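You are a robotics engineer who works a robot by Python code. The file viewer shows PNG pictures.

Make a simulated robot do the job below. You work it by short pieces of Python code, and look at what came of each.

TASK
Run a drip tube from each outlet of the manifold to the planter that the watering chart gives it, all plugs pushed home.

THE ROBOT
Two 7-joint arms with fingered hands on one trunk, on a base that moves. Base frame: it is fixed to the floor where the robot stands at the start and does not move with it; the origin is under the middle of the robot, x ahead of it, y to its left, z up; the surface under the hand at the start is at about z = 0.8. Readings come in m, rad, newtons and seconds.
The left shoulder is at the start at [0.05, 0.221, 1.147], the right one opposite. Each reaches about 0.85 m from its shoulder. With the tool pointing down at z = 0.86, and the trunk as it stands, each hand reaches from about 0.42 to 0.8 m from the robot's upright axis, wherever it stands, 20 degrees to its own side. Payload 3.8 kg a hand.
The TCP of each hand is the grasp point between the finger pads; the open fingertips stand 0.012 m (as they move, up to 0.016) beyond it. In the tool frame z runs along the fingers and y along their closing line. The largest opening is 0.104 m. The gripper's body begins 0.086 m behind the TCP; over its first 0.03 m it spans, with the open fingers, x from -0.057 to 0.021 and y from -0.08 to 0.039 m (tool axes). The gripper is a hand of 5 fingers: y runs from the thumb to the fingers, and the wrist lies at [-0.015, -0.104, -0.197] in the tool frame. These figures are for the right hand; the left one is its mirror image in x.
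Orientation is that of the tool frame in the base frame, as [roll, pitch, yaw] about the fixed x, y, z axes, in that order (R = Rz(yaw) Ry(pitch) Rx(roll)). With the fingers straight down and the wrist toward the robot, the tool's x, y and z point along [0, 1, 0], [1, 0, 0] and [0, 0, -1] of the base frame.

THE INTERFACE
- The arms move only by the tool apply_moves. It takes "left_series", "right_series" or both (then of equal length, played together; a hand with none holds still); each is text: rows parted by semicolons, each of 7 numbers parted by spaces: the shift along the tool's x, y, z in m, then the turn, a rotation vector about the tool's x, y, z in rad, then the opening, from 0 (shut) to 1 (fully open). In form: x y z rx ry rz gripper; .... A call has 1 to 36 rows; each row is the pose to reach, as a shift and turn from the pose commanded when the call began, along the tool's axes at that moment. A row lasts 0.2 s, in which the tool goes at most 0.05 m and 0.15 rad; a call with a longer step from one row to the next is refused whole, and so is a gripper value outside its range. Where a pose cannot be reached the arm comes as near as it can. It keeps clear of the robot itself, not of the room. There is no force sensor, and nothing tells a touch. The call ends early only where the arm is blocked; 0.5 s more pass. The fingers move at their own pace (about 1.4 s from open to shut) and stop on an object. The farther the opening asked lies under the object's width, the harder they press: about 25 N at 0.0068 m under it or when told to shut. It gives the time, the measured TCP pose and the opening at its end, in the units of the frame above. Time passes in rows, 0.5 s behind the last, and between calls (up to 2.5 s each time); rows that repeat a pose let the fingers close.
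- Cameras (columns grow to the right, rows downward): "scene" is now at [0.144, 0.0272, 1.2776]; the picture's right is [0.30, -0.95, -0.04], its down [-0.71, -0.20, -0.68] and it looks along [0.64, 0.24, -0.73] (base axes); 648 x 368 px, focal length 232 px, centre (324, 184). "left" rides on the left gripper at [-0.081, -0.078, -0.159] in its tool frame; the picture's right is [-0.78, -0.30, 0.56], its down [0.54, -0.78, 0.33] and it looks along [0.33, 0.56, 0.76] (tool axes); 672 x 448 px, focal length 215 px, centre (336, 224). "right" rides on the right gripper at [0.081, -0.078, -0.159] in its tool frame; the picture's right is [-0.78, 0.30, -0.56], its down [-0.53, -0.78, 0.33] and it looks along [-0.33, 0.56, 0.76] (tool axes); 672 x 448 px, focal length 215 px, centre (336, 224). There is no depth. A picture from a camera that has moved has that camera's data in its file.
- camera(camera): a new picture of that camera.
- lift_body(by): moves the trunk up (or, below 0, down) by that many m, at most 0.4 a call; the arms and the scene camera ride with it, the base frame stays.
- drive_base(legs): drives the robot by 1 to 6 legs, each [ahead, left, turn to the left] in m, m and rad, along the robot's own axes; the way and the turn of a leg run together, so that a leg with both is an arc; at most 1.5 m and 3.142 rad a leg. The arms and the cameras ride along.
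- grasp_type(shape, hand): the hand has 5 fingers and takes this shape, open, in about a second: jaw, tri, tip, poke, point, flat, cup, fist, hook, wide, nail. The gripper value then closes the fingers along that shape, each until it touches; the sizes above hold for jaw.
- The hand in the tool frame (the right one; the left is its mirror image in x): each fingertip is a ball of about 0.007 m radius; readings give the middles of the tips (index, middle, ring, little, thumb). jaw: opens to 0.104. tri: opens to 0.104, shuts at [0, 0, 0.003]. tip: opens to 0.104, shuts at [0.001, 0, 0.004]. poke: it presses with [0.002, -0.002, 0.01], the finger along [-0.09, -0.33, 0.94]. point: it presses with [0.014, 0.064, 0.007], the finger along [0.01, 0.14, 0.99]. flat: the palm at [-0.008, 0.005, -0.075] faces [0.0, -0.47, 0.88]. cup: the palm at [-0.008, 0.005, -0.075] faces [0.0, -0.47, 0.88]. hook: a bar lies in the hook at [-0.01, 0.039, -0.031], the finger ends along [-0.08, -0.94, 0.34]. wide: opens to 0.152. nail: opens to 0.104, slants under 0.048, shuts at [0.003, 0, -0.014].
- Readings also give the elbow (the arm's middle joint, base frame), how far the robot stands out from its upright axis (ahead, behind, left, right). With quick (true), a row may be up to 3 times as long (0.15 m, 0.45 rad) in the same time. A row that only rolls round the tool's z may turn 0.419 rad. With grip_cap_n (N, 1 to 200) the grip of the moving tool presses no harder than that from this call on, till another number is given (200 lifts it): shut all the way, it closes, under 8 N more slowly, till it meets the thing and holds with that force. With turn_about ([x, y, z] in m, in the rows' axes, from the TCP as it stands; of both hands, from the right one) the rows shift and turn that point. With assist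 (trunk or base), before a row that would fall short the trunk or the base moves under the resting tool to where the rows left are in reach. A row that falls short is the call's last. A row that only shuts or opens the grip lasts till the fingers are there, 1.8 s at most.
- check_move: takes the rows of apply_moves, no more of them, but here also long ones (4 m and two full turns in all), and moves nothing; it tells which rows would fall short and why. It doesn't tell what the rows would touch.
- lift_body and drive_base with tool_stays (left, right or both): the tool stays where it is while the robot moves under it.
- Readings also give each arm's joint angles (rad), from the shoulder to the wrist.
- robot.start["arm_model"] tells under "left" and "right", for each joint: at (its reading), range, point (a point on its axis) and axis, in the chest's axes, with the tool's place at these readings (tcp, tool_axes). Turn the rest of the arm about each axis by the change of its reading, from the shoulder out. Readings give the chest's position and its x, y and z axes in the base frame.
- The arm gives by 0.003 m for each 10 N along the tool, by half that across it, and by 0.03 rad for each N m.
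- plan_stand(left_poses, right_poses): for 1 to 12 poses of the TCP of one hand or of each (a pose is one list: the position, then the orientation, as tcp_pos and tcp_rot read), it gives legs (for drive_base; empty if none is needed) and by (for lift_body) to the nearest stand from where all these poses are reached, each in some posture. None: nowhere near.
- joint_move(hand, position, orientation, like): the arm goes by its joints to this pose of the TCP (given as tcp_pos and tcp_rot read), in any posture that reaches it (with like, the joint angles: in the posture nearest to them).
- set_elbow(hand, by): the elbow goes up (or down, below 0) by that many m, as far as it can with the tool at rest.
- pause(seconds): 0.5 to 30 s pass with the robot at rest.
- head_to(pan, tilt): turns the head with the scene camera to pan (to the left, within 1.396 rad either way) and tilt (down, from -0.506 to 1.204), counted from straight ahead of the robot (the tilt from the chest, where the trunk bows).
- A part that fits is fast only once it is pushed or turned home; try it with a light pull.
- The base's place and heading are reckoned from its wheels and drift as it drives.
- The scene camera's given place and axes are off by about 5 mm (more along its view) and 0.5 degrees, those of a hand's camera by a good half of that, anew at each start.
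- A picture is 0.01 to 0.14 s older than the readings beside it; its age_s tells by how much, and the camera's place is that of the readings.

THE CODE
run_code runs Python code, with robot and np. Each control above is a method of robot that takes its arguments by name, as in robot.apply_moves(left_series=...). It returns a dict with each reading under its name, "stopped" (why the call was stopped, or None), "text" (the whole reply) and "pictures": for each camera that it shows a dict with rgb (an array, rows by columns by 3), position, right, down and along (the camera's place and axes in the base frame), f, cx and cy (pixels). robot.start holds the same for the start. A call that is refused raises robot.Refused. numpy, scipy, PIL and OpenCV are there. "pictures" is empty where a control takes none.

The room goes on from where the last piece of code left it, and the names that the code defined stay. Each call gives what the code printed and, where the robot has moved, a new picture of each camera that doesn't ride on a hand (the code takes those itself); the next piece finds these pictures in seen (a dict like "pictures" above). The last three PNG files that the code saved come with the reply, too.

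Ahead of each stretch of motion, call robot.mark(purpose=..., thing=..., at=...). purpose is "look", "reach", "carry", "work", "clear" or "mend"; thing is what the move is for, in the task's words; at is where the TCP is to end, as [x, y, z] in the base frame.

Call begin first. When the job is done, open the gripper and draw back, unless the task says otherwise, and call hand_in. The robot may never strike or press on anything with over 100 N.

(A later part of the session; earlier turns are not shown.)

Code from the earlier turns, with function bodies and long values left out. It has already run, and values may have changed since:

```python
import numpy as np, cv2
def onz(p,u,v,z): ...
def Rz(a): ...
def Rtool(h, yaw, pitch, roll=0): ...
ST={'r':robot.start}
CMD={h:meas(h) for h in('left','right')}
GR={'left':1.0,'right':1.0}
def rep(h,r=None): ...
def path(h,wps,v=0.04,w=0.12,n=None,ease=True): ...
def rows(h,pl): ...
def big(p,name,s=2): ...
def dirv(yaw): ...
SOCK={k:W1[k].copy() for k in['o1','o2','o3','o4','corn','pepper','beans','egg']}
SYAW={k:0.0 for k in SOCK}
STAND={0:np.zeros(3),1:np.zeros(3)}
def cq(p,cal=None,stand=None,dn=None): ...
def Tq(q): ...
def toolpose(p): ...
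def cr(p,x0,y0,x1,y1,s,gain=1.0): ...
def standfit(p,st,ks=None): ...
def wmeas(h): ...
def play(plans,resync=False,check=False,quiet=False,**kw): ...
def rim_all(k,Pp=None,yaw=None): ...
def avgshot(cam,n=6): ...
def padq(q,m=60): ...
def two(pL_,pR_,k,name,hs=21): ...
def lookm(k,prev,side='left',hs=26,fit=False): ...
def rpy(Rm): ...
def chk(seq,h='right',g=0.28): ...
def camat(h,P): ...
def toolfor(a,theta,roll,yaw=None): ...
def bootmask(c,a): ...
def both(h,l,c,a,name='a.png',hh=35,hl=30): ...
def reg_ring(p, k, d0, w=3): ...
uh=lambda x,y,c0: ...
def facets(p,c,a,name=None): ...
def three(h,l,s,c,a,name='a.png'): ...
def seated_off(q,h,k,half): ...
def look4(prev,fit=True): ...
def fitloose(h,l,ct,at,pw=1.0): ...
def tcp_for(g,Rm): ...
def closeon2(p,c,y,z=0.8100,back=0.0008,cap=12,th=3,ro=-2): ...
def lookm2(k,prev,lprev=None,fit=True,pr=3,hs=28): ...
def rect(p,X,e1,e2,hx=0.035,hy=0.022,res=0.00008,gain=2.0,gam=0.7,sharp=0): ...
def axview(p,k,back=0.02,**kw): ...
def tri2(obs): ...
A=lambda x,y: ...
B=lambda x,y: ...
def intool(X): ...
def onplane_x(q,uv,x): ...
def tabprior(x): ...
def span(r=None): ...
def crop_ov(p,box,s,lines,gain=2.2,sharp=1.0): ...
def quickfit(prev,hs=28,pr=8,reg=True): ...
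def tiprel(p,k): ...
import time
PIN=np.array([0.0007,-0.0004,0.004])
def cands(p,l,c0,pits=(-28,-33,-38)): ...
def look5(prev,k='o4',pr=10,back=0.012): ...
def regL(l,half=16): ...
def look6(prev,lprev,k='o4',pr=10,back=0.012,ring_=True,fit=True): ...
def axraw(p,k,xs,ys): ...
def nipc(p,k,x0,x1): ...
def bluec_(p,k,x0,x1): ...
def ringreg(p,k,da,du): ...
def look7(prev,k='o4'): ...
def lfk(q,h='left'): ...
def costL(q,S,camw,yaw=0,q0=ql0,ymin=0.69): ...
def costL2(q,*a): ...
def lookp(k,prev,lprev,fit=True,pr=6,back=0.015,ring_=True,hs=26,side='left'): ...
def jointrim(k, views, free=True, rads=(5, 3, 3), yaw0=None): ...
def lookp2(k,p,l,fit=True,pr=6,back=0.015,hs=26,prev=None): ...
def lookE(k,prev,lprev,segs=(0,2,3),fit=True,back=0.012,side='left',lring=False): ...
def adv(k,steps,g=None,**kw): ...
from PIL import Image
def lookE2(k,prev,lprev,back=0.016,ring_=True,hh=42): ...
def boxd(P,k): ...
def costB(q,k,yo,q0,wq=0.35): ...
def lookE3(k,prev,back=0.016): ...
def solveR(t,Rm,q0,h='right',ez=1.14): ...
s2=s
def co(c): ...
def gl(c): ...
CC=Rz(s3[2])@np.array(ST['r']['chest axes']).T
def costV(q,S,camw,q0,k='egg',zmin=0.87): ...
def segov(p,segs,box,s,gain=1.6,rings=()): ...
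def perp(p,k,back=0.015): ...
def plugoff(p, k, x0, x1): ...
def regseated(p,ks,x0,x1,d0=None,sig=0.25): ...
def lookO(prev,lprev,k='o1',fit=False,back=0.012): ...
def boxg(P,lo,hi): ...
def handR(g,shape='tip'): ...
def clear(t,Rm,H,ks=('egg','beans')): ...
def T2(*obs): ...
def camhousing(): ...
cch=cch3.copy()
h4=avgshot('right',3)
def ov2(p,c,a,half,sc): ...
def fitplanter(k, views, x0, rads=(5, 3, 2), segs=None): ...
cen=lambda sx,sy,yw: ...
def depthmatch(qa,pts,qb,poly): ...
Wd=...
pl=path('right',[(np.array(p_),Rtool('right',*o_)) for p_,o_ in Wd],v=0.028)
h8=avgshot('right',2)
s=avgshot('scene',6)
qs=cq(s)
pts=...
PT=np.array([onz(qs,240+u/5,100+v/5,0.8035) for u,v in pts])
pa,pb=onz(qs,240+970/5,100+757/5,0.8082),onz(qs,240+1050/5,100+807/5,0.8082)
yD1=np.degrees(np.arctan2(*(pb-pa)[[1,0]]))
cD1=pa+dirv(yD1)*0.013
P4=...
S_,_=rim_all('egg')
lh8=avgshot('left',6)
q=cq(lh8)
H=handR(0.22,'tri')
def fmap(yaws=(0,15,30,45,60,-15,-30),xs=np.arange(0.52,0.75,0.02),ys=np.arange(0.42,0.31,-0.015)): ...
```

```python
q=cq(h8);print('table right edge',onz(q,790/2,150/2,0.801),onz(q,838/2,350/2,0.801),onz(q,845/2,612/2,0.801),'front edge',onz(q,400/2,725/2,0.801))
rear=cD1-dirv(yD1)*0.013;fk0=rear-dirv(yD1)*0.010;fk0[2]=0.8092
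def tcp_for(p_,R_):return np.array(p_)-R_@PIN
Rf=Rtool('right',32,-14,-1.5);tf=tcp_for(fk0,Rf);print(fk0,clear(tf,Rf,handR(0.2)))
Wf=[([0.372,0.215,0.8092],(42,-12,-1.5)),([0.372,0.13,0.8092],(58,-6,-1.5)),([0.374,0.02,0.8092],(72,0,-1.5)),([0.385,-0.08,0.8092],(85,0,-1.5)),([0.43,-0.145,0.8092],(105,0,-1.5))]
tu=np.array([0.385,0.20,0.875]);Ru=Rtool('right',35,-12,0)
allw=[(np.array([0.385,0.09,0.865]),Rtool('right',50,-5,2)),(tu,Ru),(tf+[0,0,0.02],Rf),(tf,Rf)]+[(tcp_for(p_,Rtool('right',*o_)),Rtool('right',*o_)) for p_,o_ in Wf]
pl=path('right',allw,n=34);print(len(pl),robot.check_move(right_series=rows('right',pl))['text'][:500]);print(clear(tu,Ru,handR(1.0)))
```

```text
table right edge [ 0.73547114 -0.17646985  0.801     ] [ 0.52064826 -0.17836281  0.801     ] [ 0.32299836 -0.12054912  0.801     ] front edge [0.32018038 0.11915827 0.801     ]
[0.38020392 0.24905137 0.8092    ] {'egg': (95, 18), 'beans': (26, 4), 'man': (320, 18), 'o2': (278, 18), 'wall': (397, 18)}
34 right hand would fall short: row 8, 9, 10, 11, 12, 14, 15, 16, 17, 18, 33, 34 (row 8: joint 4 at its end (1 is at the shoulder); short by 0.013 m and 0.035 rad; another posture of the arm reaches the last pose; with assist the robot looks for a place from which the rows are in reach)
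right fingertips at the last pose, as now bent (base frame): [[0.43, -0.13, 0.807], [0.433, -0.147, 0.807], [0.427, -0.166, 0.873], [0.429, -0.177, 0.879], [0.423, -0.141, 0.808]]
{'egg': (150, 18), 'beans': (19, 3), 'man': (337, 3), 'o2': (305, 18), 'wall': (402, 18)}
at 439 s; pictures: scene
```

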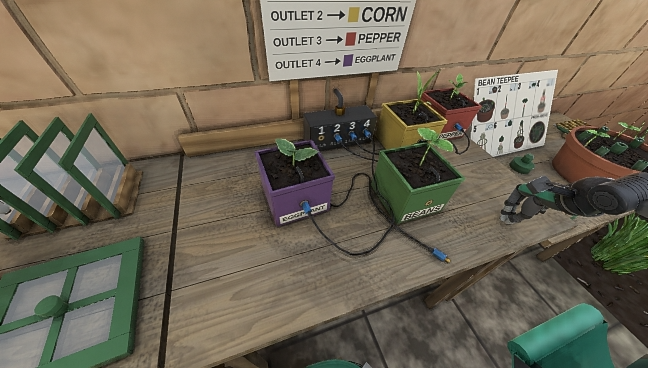

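```python
robot.mark(purpose='mend',thing='tube behind the slipped plug, to slide it along the table',at=tf.tolist())
play({'right':path('right',[(np.array([0.385,0.10,0.885]),Rtool('right',42,-6,2),0.6)],v=0.035)},check=True,quiet=True)
r=robot.grasp_type(shape='tip',hand='right');ST['r']=r;GR['right']=1.0
r=robot.drive_base(legs=[[-0.085,-0.195,0]],tool_stays='right');ST['r']=r;print(r['stopped'],r['robot x, y, heading']);rep('right')
cur_stand=4;STAND[4]=STAND[2].copy();time.sleep(2)
s=avgshot('scene',6);s['dn']=s2['dn'].copy();big(s,'a.png');standfit(s,4)
for h in ('left','right'):CMD[h]=wmeas(h);print(CMD[h][0])
l=avgshot('left',4);big(l,'b.png')
```

```text
right 5 rows; err mm [-3.   0.6 -0.7] deg [ 0.15 -0.3   0.06]
None [-0.0028, 0.4208, -0.008]
right t 446.2 stopped None pos [0.3787 0.1048 0.884 ] gap 0.0976 elbow [0.1252, -0.0824, 1.1452] q [1.836, 1.389, -1.918, 2.417, -2.279, 1.682, -1.281]
   tips [[-0.0003, 0.0582, 0.0022], [-0.0091, -0.0027, -0.0471], [-0.025, -0.0072, -0.056], [-0.037, -0.0079, -0.062], [0.0001, -0.0589, 0.0009]] chest [0.0107, 0.422, 1.149] base [-0.0028, 0.4208, -0.008]
['o1', 'beans'] [-1.5 -7.5  3.7] [ 0.02  0.04 -0.02 -0.02]
[0.46532311 0.72926113 1.0015    ]
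[0.37683594 0.09873223 0.884     ]
at 449 s; pictures: scene, a.png, b.png
```

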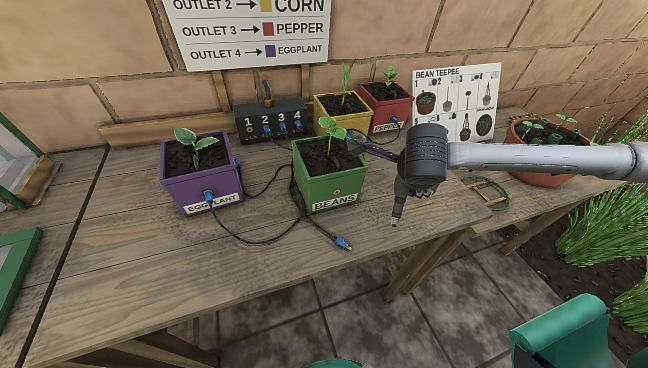

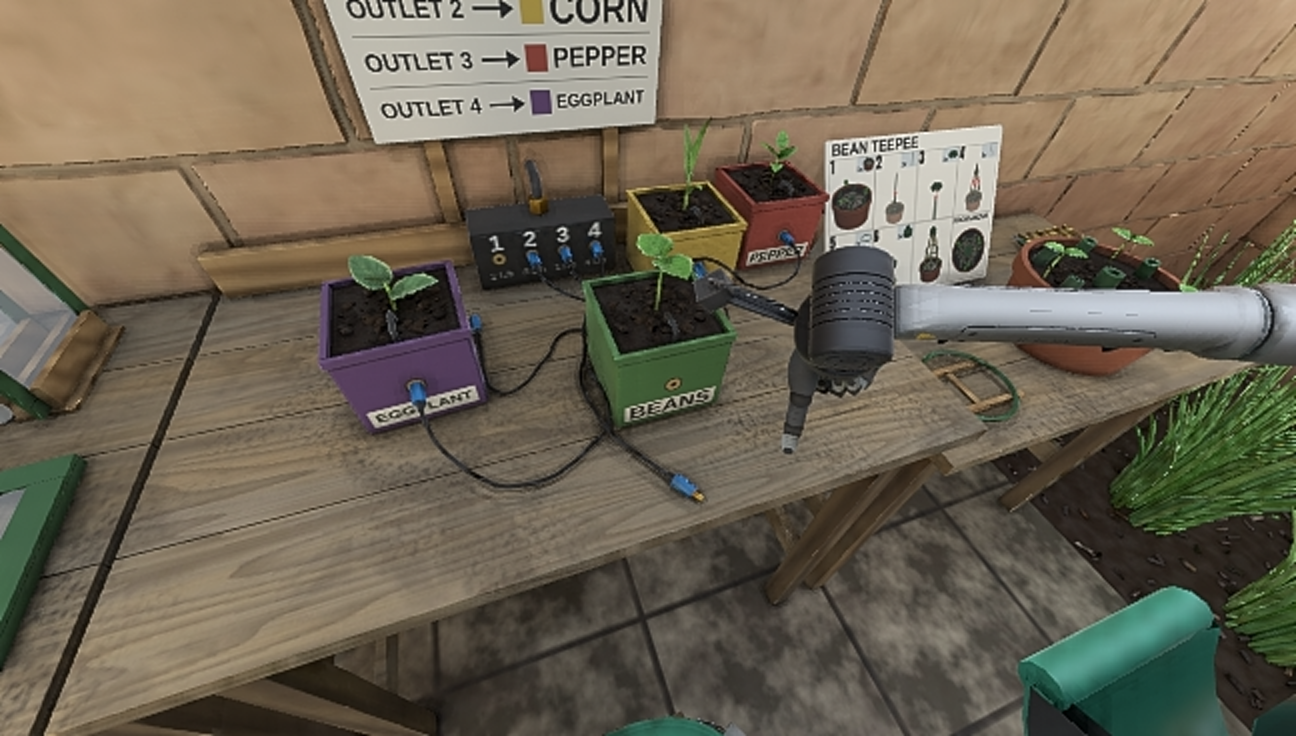

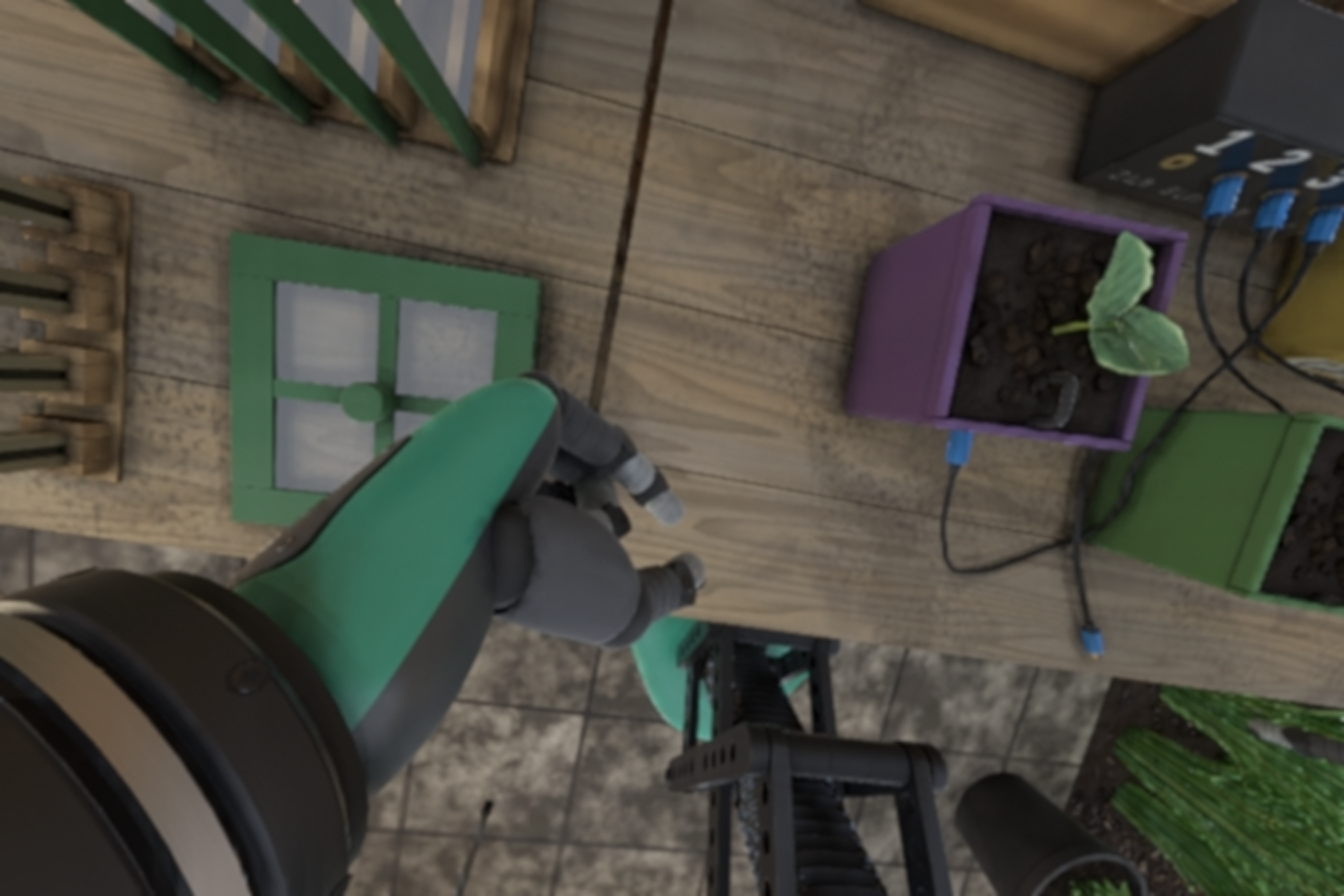

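```python
Rf=Rtool('right',34,-8,-1.5);tf=tcp_for(fk0,Rf)
Wf=[([0.378,0.215,0.8092],(42,-8,-1.5)),([0.385,0.13,0.8092],(52,-8,-1.5)),([0.385,0.02,0.8092],(66,-4,-1.5)),([0.39,-0.07,0.8092],(85,0,-1.5)),([0.435,-0.135,0.8092],(110,0,-1.5))]
allw=[(np.array([0.383,0.21,0.868]),Rf),(tf+[0,0,0.02],Rf),(tf,Rf)]+[(tcp_for(p_,Rtool('right',*o_)),Rtool('right',*o_)) for p_,o_ in Wf]
pl=path('right',allw,n=34);print(len(pl),robot.check_move(right_series=rows('right',pl))['text'][:500])
```

```text
34 right hand would fall short: row 28 (row 28: joint 7 at its end (1 is at the shoulder); short by 0.005 m and 0.017 rad; another posture of the arm reaches the last pose; with assist the robot looks for a place from which the rows are in reach)
right fingertips at the last pose, as now bent (base frame): [[0.491, -0.112, 0.813], [0.435, -0.141, 0.861], [0.436, -0.158, 0.87], [0.439, -0.17, 0.876], [0.381, -0.151, 0.811]]
at 451 s; pictures: scene
```

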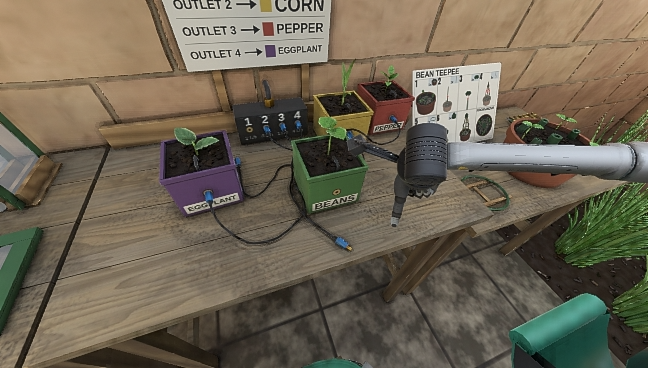

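```python
robot.mark(purpose='mend',thing='tube behind the slipped plug, to slide it along the table',at=tf.tolist())
play({'right':path('right',[(np.array([0.383,0.21,0.865]),Rf,0.5),(tf+[0,0,0.012],Rf,0.24)],v=0.035)},check=True)
time.sleep(2.5)
k1=avgshot('right',2);k1=avgshot('right',3);k1['dn']=np.zeros(6);tt,RR=toolpose(k1);tp=np.array(k1['st']['right_fingertips']);print(tt,[(tt+RR@tp[i]).round(4) for i in (0,4)])
s=avgshot('scene',6);s['dn']=s2['dn'].copy()
Image.fromarray(np.vstack([ov2(k1,cD1,dirv(yD1),50,6),ov2(s,cD1,dirv(yD1),25,12)])).save('b.png')
```

```text
right 7 rows; err mm [-1.  -2.6 -0.2] deg [ 0.08 -0.33  0.07]
right t 453.8 stopped None pos [0.3817 0.2522 0.8251] gap 0.0239 elbow [0.301, 0.0488, 1.1576] q [1.827, 0.613, -2.08, 2.175, -2.023, 1.787, -0.604]
   tips [[-0.0006, 0.0195, 0.0028], [-0.009, -0.0036, -0.047], [-0.0252, -0.007, -0.055], [-0.0359, -0.0078, -0.0623], [-0.0005, -0.02, 0.0041]] chest [0.0103, 0.4211, 1.1503] base [-0.0028, 0.4208, -0.008]
[0.37949762 0.24789036 0.8254945 ] [array([0.3897, 0.2312, 0.8234]), array([0.3675, 0.2637, 0.8209])]
at 454 s; pictures: scene, b.png
```

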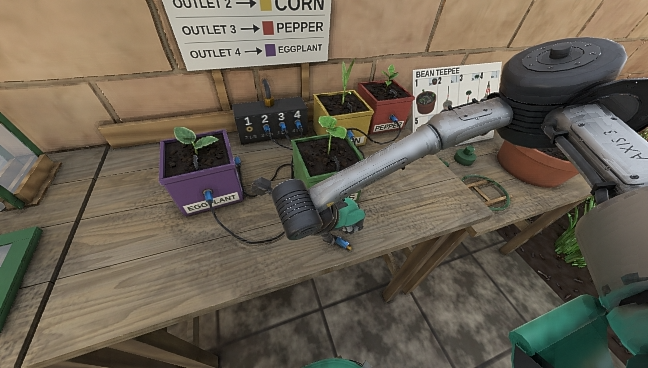

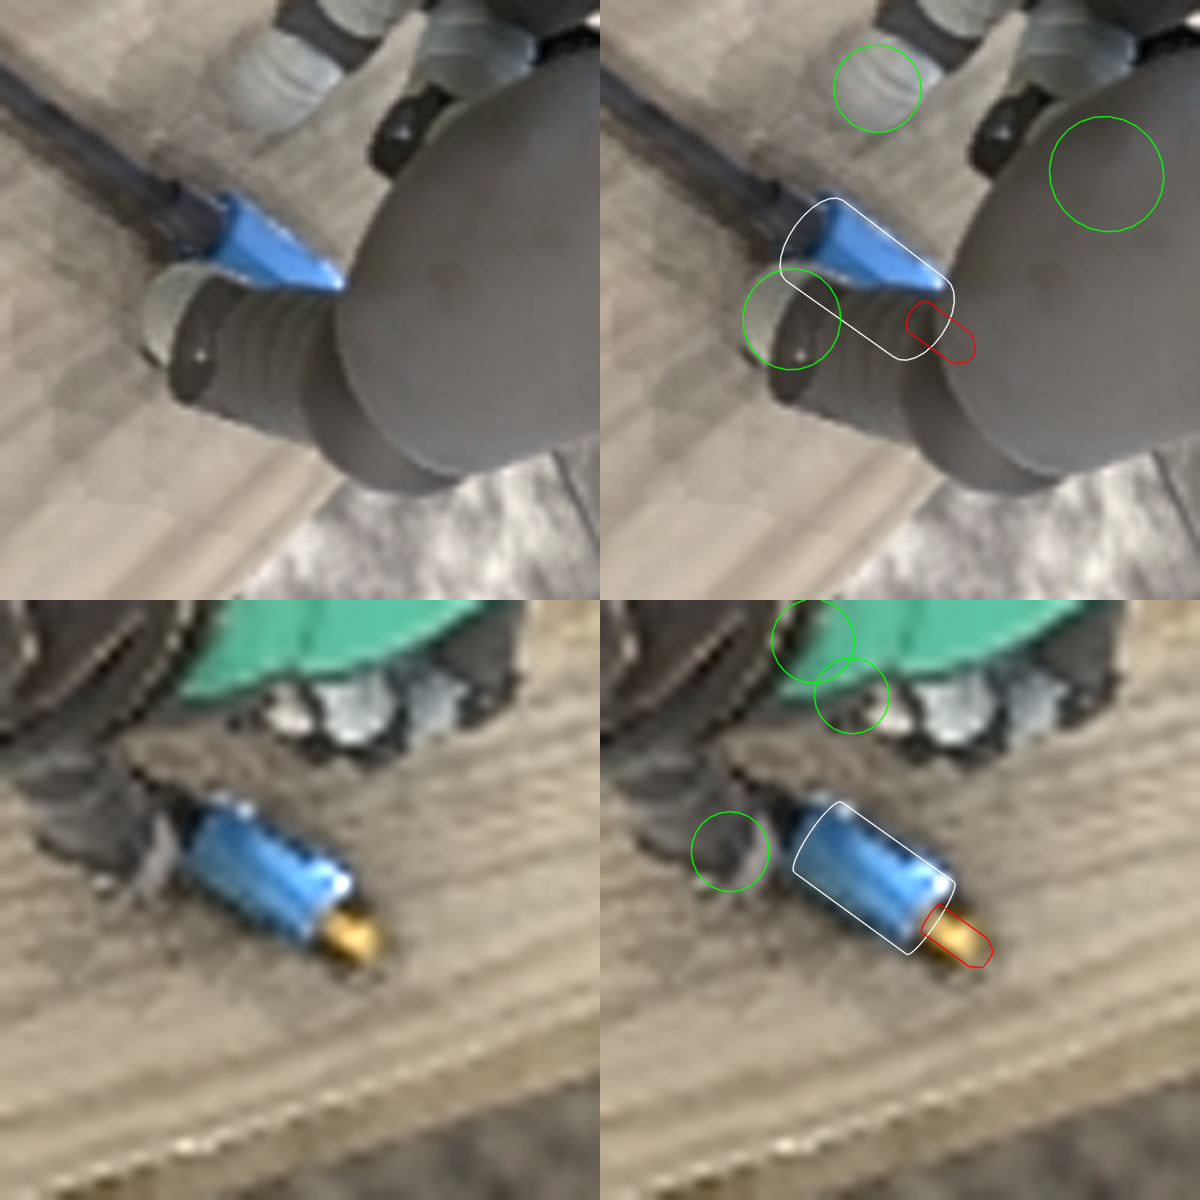

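```python
CMD['right']=toolpose(k1);ZF=0.8086
def FK(p_,o_):R_=Rtool('right',o_[0],o_[1],0.5);return (tcp_for([p_[0],p_[1],ZF],R_),R_)
F0=FK(fk0+dirv(32)*0.001,(34,-8))
pl=path('right',[F0+(0.2,)],v=0.008)+[F0+(0.12,),F0+(0.06,)]
play({'right':pl},check=True,grip_cap_n=5)
robot.mark(purpose='carry',thing='last tube, slid along in front of the bean planter to draw its far plug into the open',at=[0.39,-0.1,0.812])
play({'right':path('right',[FK([0.374,0.235],(38,-8)),FK([0.378,0.19],(46,-8)),FK([0.384,0.11],(55,-8))],v=0.02)},check=True)
k2=avgshot('right',2);k2['dn']=np.zeros(6);s=avgshot('scene',5);s['dn']=s2['dn'].copy()
Image.fromarray(cr(k2,250,190,400,320,7,1.3)).save('a.png');Image.fromarray(segov(s,rim_all('egg')[0][:4],(150,100,450,280),4,gain=1.3,rings=('egg','beans'))).save('b.png')
```

```text
right 4 rows; err mm [ 0.8 -2.1 -0.9] deg [ 0.12  0.31 -0.27]
right t 455.9 stopped None pos [0.3844 0.2531 0.8118] gap 0.0085 elbow [0.3007, 0.0482, 1.1496] q [1.803, 0.616, -2.08, 2.14, -2.023, 1.745, -0.63]
   tips [[0.0011, 0.0089, 0.0032], [-0.0084, -0.0031, -0.0553], [-0.0232, -0.0073, -0.063], [-0.037, -0.0075, -0.0681], [0.0008, -0.0099, 0.002]] chest [0.0104, 0.4212, 1.1503] base [-0.0028, 0.4208, -0.008]
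right 10 rows; err mm [-0.7 -1.7  0.2] deg [0.16 0.57 0.06]
right t 458.3 stopped None pos [0.3855 0.114  0.8129] gap 0.0043 elbow [0.1526, -0.074, 1.143] q [1.826, 1.288, -2.183, 2.347, -2.52, 1.466, -1.316]
   tips [[0.001, 0.0076, 0.0046], [-0.0076, -0.0026, -0.0486], [-0.0254, -0.0074, -0.0577], [-0.0364, -0.0082, -0.0631], [-0.0002, -0.0119, 0.003]] chest [0.0088, 0.4226, 1.1524] base [-0.0028, 0.4209, -0.008]
at 458 s; pictures: scene, a.png, b.png
```

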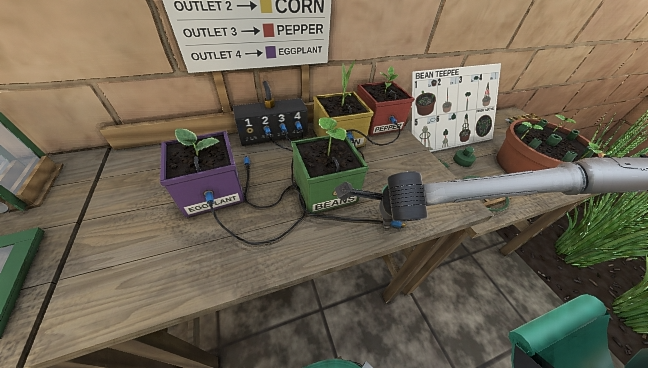

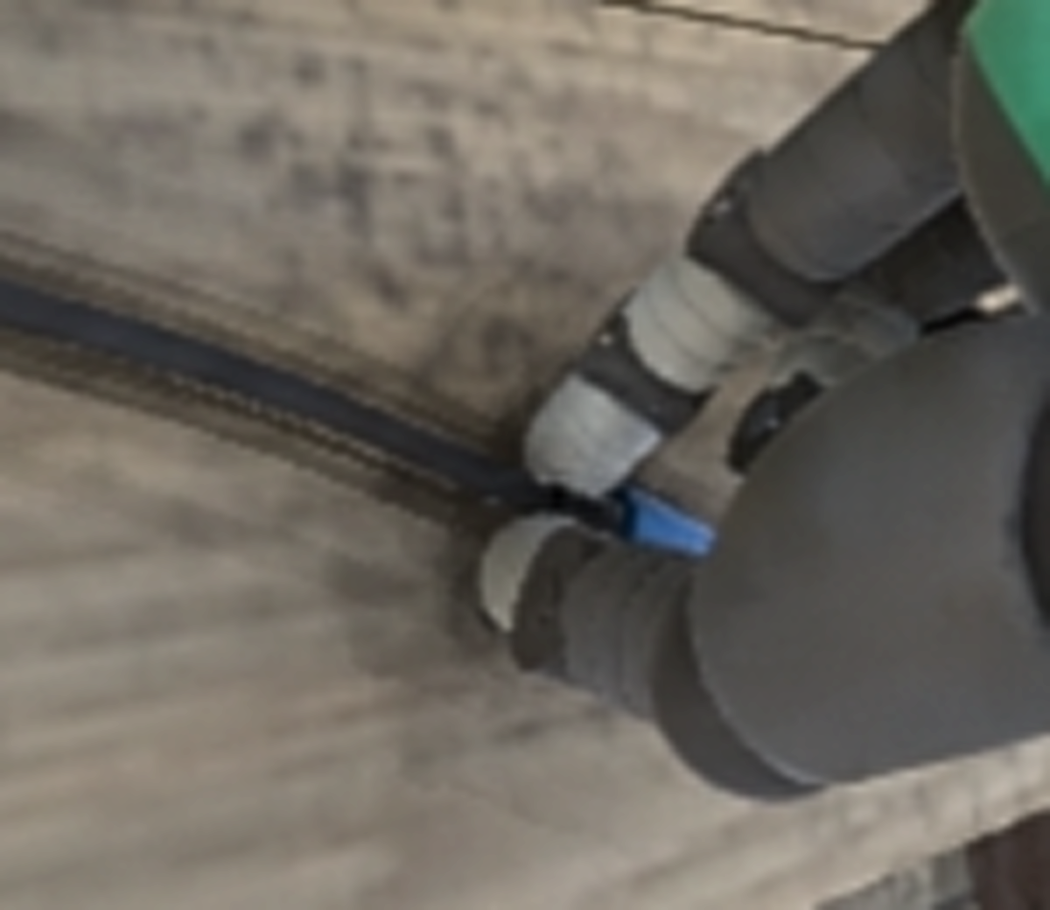

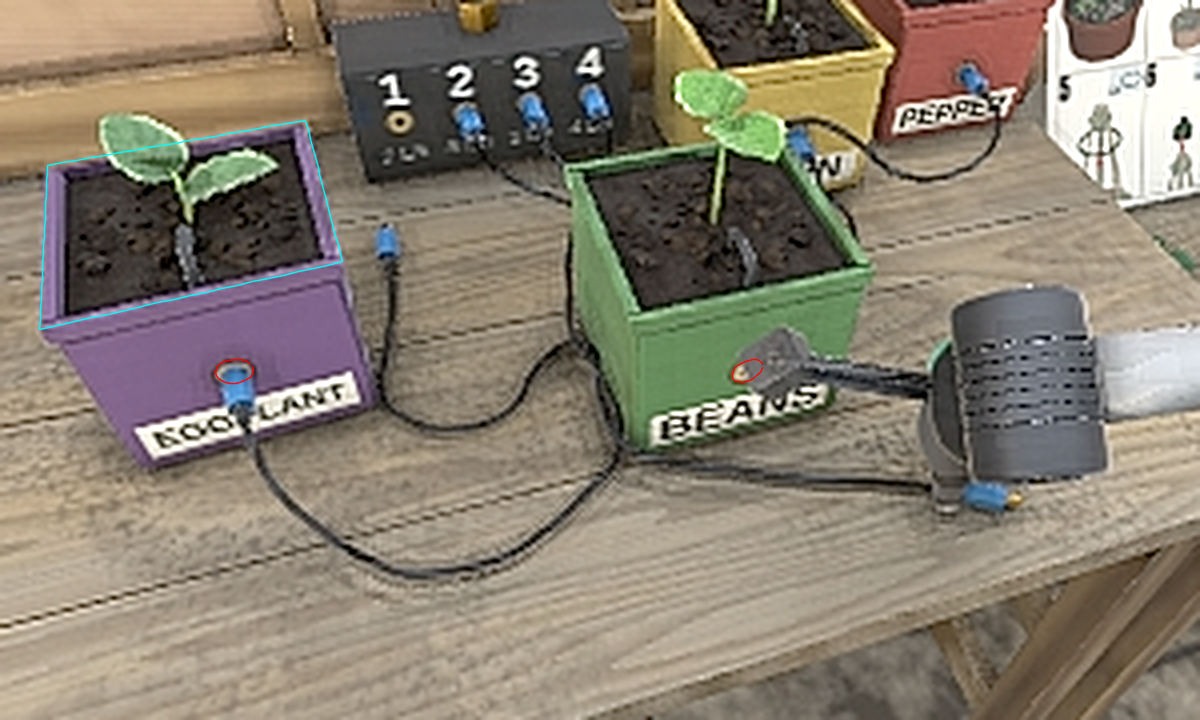

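```python
def lookD():
    global s
    s=avgshot('scene',6);s['dn']=s2['dn'].copy();Image.fromarray(segov(s,[],(170,110,470,270),4.5,gain=1.3,rings=('egg','beans'))).save('b.png')
    im=s['rgb'].astype('f4');b=(im[...,2]-im[...,0]>45)&(im[...,2]>110)&(im[...,1]>im[...,0]+15);n,lab,st_,ce=cv2.connectedComponentsWithStats(b.astype('u1'))
    print([onz(cq(s),u+.5,v+.5,0.8095)[:2].round(3).tolist() for (u,v),a_ in zip(ce[1:],st_[1:,4]) if a_>8 and v>150 and 220<u<520])
lookD()
play({'right':path('right',[FK([0.385,0.04],(64,-5)),FK([0.388,-0.02],(74,-2))],v=0.022)},check=True)
k3=avgshot('right',2);k3['dn']=np.zeros(6);Image.fromarray(cr(k3,250,190,400,320,5,1.3)).save('a.png');lookD()
```

```text
[[0.697, 0.404], [0.37, 0.088]]
right 8 rows; err mm [-0.8 -1.2  1.9] deg [-0.12  0.21 -0.36]
right t 460.4 stopped None pos [ 0.3889 -0.0158  0.8145] gap 0.004 elbow [-0.0055, -0.0859, 1.1246] q [1.836, 1.843, -2.117, 2.19, -2.424, 0.834, -2.168]
   tips [[0.0009, 0.0092, 0.0038], [-0.0076, -0.0026, -0.0486], [-0.0254, -0.0074, -0.0577], [-0.0364, -0.0082, -0.0631], [-0.0002, -0.0119, 0.003]] chest [0.0076, 0.4228, 1.1526] base [-0.0028, 0.4208, -0.008]
[[0.577, 0.391]]
at 460 s; pictures: scene, a.png, b.png
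```

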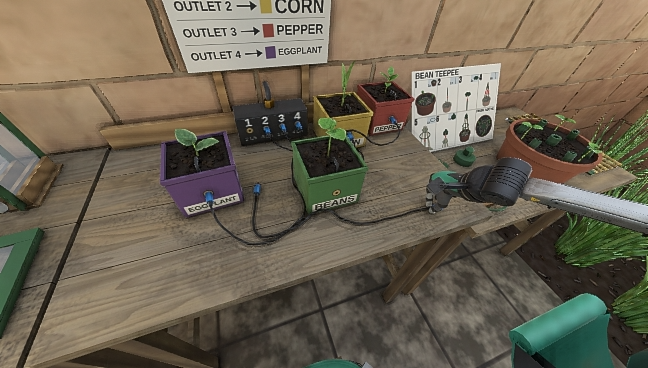

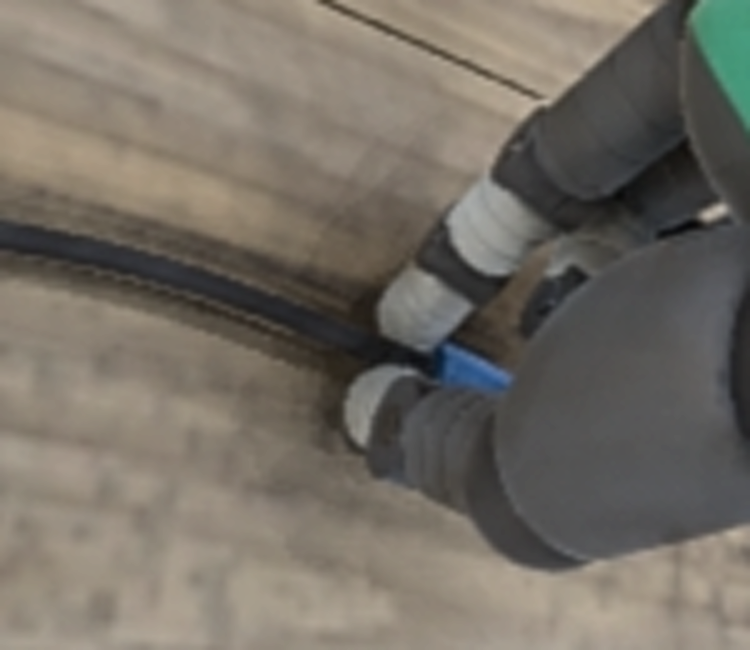

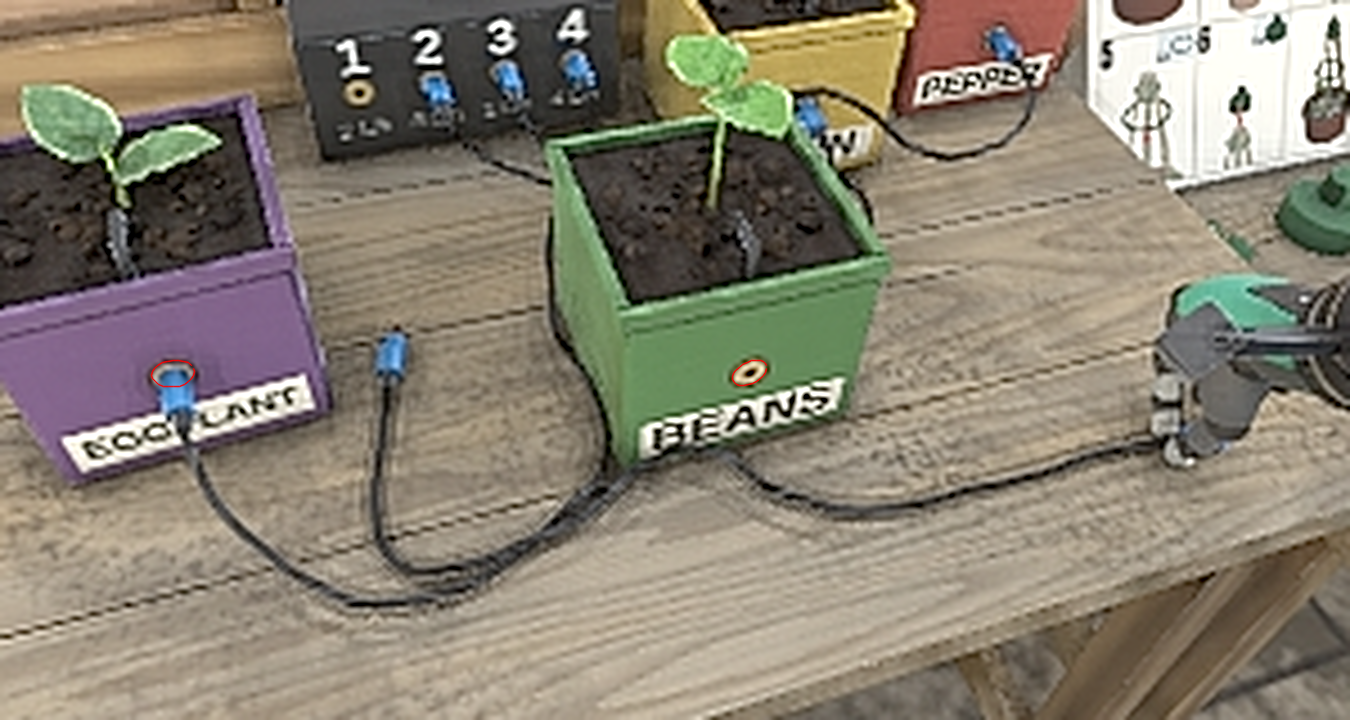

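```python
play({'right':path('right',[FK([0.395,-0.06],(82,0)),FK([0.408,-0.098],(92,0))],v=0.02)},check=True)
k4=avgshot('right',2);k4['dn']=np.zeros(6);big(k4,'a.png');lookD()
```

```text
right 7 rows; err mm [-0.5 -2.   1. ] deg [-0.19  0.44 -0.35]
right t 464.1 stopped None pos [ 0.4091 -0.0947  0.8136] gap 0.004 elbow [0.1428, -0.0371, 1.2859] q [-0.307, 2.25, -0.595, 1.822, -1.899, -0.213, -2.278]
   tips [[0.0009, 0.0092, 0.0038], [-0.0076, -0.0026, -0.0486], [-0.0254, -0.0074, -0.0577], [-0.0364, -0.0082, -0.0631], [-0.0004, -0.0107, 0.0028]] chest [0.0088, 0.4209, 1.1504] base [-0.0028, 0.4209, -0.008]
[[0.549, 0.384]]
at 464 s; pictures: scene, a.png, b.png
```

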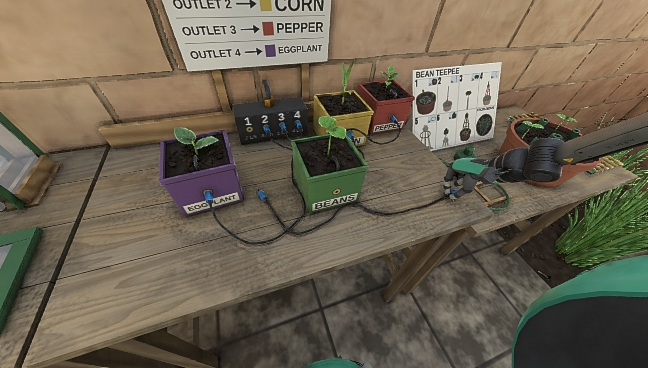

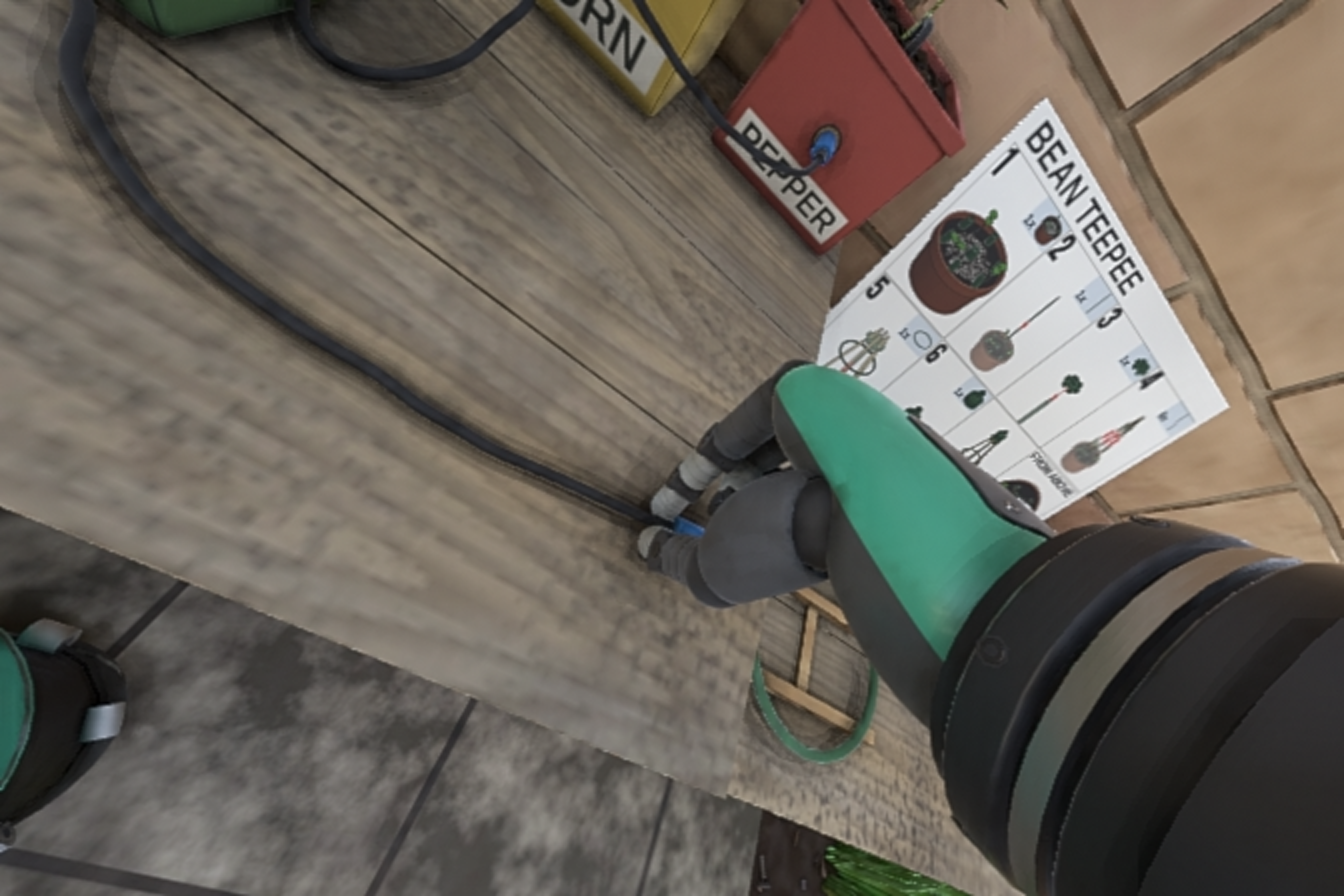

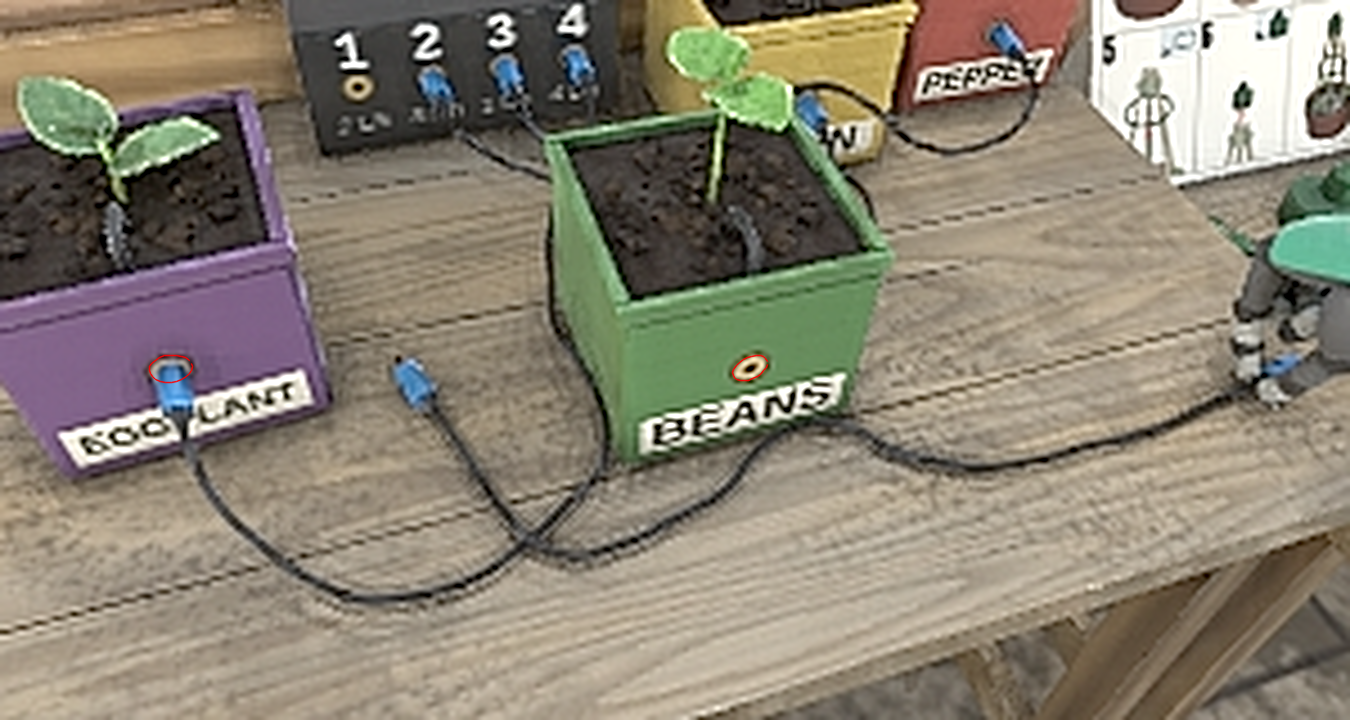

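```python
qs=cq(s);pa,pb=onz(qs,170+424/4.5,110+402/4.5,0.8082),onz(qs,170+455/4.5,110+438/4.5,0.806);pc=onz(qs,170+402/4.5,110+364/4.5,0.8082);print(pa,pb,pc,np.degrees(np.arctan2(*(pc-pa)[[1,0]])),np.degrees(np.arctan2(*(pa-pb)[[1,0]])))
H=handR(0.22,'tri')
for p_ in ([0.549,0.384],[0.535,0.376],[0.52,0.365]):
    print(p_,[(yw,min(v[0] for v in clear(np.r_[p_,0.811],Rtool('right',yw,4,-3),H).values())) for yw in (15,25,35,45)])
print(robot.check_move(right_series=rows('right',path('right',[FK([0.435,-0.128],(100,0))],v=0.02)))['text'][:200])
```

```text
[0.53402202 0.37956958 0.8082    ] [0.50590692 0.36778365 0.806     ] [0.56559564 0.38681767 0.8082    ] 12.92890528911776 22.743577843683262
[0.549, 0.384] [(15, -3), (25, 5), (35, 12), (45, 19)]
[0.535, 0.376] [(15, 12), (25, 20), (35, 27), (45, 26)]
[0.52, 0.365] [(15, 29), (25, 26), (35, 20), (45, 15)]
every row is in reach
right fingertips at the last pose, as now bent (base frame): [[0.444, -0.121, 0.809], [0.434, -0.132, 0.862], [0.433, -0.15, 0.87], [0.434, -0.162, 0.876], [0.424, -0.126, 0.81]]
at 464 s; pictures: scene
```

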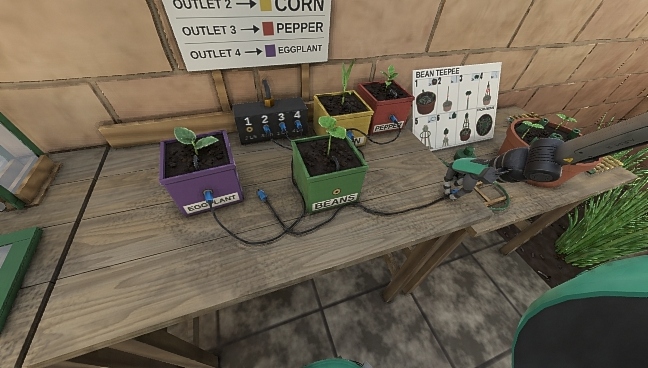

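```python
play({'right':path('right',[FK([0.432,-0.132],(100,0))],v=0.018)},check=True)
lookD();qs=cq(s)
```

```text
right 5 rows; err mm [ 0.2 -2.1  1. ] deg [-0.1   0.61 -0.61]
right t 465.5 stopped None pos [ 0.4338 -0.1288  0.8136] gap 0.004 elbow [0.1902, -0.0214, 1.276] q [-0.569, 2.346, -0.55, 1.58, -2.066, -0.499, -2.063]
   tips [[0.0009, 0.0092, 0.0038], [-0.0076, -0.0026, -0.0486], [-0.0254, -0.0074, -0.0577], [-0.0364, -0.0082, -0.0631], [-0.0004, -0.0107, 0.0028]] chest [0.0093, 0.4212, 1.1504] base [-0.0028, 0.4208, -0.008]
[[0.528, -0.27], [0.531, 0.368]]
at 465 s; pictures: scene, b.png
```

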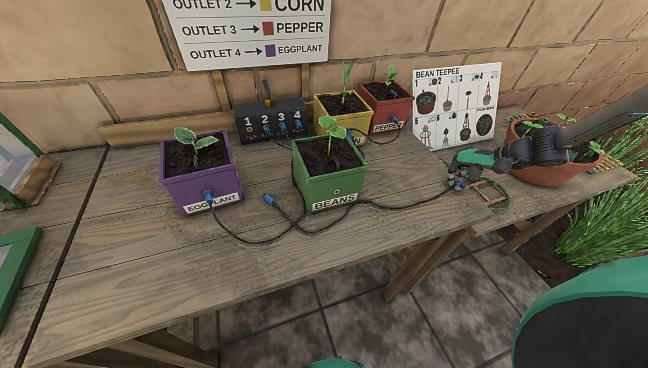

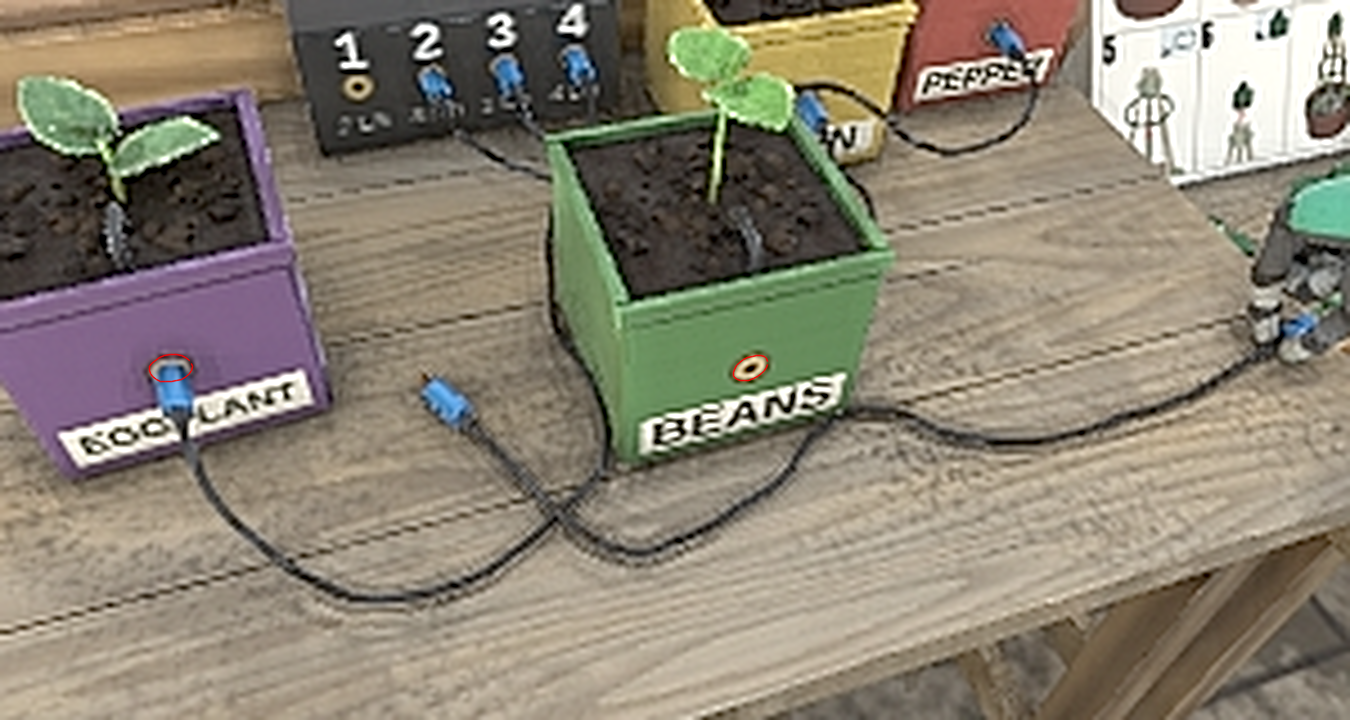

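```python
t,Rm=CMD['right']
robot.mark(purpose='reach',thing='plug of the last tube at the lane mouth',at=[0.531,0.368,0.815])
pl=[(t,Rm,0.18),(t+[0,0,0.006],Rm,0.26)];CM=CMD['right'];G0=GR['right'];CMD['right']=pl[-1][:2];GR['right']=0.26
pl+=path('right',[(t+[-0.008,0.012,0.045],Rtool('right',92,0,0)),(np.array([0.40,-0.02,0.885]),Rtool('right',62,0,3),0.5),(np.array([0.392,0.16,0.895]),Rtool('right',36,0,5),0.7),(np.array([0.405,0.355,0.925]),Rtool('right',30,3,0),0.8)],v=0.04,w=0.135);CMD['right']=CM;GR['right']=G0
print([min(v[0] for v in clear(p_,R_,handR(g_)).values()) for p_,R_,g_ in pl])
play({'right':pl},check=True)
```

```text
[227, 229, 227, 222, 204, 185, 165, 149, 135, 109, 77, 48, 25, 22, 23, 22, 20, 22, 28]
right hand would fall short: row 17, 18, 19 (row 17: joint 1, 2 at its end (1 is at the shoulder); short by 0.015 m and 0.017 rad; another posture of the arm reaches the last pose; with assist the robot looks for a place from which the rows are in reach)
right fingertips at the last pose, as now bent (base frame): [[0.415, 0.353, 0.921], [0.399, 0.357, 0.974], [0.382, 0.352, 0.981], [0.371, 0.347, 0.986], [0.404, 0.37, 0.922]]
Traceback (most recent call last):
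  File "code372", line 6, in <module>
    play({'right':pl},check=True)
    ~~~~^^^^^^^^^^^^^^^^^^^^^^^^^
  File "code64", line 13, in play
    if not tx.startswith('every row'): print(tx);raise RuntimeError('not in reach')
                                                 ^^^^^^^^^^^^^^^^^^^^^^^^^^^^^^^^^^
RuntimeError: not in reach
at 465 s; pictures: scene
```

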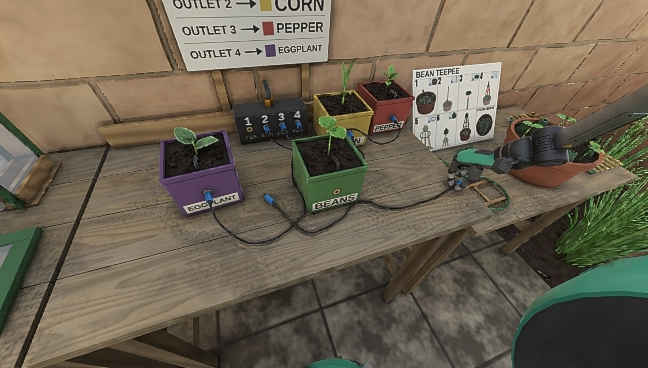

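```python
def setchest():
    global cch,CC
    s_=STAND[cur_stand];cch=Rz(s_[2])@np.array(ST['r']['chest position'])+[s_[0],s_[1],0];CC=Rz(s_[2])@np.array(ST['r']['chest axes']).T
setchest();qr=np.array(ST['r']['right_joint angles']);t,Rm=CMD['right']
ta,Ra=t+[-0.015,0.02,0.10],Rtool('right',90,0,0)
qa,e,js=solveR(ta,Ra,qr,ez=1.29);print(qa.round(2),e)
for tb,o_ in (([0.39,0.0,0.95],(55,0,3)),([0.39,0.06,0.96],(45,0,5)),([0.40,-0.06,0.94],(70,0,0))):
    qb,e,js=solveR(np.array(tb),Rtool('right',*o_),np.array([1.83,1.5,-2.1,2.3,-2.4,1.3,-1.5]),ez=1.17);P_=[lfk(qa+(qb-qa)*u,'right') for u in np.linspace(0,1,11)]
    print(qb.round(2),round(e,4),[p_[0].round(2).tolist() for p_ in P_[::2]],min(min(v[0] for v in clear(p_[0],p_[1],handR(0.3)).values()) for p_ in P_))
# other ways: rows along which the arm might come back by itself
for nm,wp in (('retrace',[([0.425,-0.125,0.84],(98,0,0)),([0.395,-0.06,0.85],(82,0,0)),([0.385,0.04,0.86],(64,-5,0)),([0.385,0.16,0.88],(45,-5,3)),([0.405,0.355,0.925],(30,3,0))]),('yaw first',[([0.425,-0.125,0.85],(90,0,0)),([0.41,-0.10,0.88],(20,0,5)),([0.39,0.1,0.90],(5,0,8)),([0.405,0.355,0.925],(25,3,0))])):
    pl=path('right',[(np.array(p_),Rtool('right',*o_)) for p_,o_ in wp],v=0.035,w=0.135);print(nm,len(pl),robot.check_move(right_series=rows('right',pl))['text'][:200])
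```

```text
[ 0.01  2.36 -0.69  1.86 -2.86 -0.25 -1.27] 3.191607945662634e-06
[ 1.41  1.81 -1.27  2.33 -2.07  1.29 -1.91] 0.0 [[0.42, -0.11, 0.91], [0.43, -0.14, 0.94], [0.43, -0.14, 0.95], [0.43, -0.12, 0.94], [0.41, -0.06, 0.94], [0.39, -0.0, 0.95]] 154
[ 1.66  1.6  -1.44  2.39 -2.07  1.61 -1.6 ] 0.0 [[0.42, -0.11, 0.91], [0.43, -0.14, 0.93], [0.44, -0.13, 0.93], [0.43, -0.08, 0.92], [0.42, -0.01, 0.93], [0.39, 0.06, 0.96]] 109
[ 1.47  1.93 -1.4   2.18 -1.96  0.96 -2.39] 0.0 [[0.42, -0.11, 0.91], [0.43, -0.15, 0.95], [0.42, -0.18, 0.96], [0.41, -0.17, 0.95], [0.41, -0.12, 0.94], [0.4, -0.06, 0.94]] 207
retrace 18 every row is in reach
right fingertips at the last pose, as now bent (base frame): [[0.415, 0.353, 0.921], [0.399, 0.357, 0.974], [0.382, 0.352, 0.981], [0.371, 0.347, 0.986], [0.404, 0.37, 0.922]]
yaw first 26 right hand would fall short: row 24, 25, 26 (row 24: joint 1, 2 at its end (1 is at the shoulder); short by 0.028 m and 0.035 rad; another posture of the arm reaches the last pose; with assist the rob
at 465 s; pictures: scene
```

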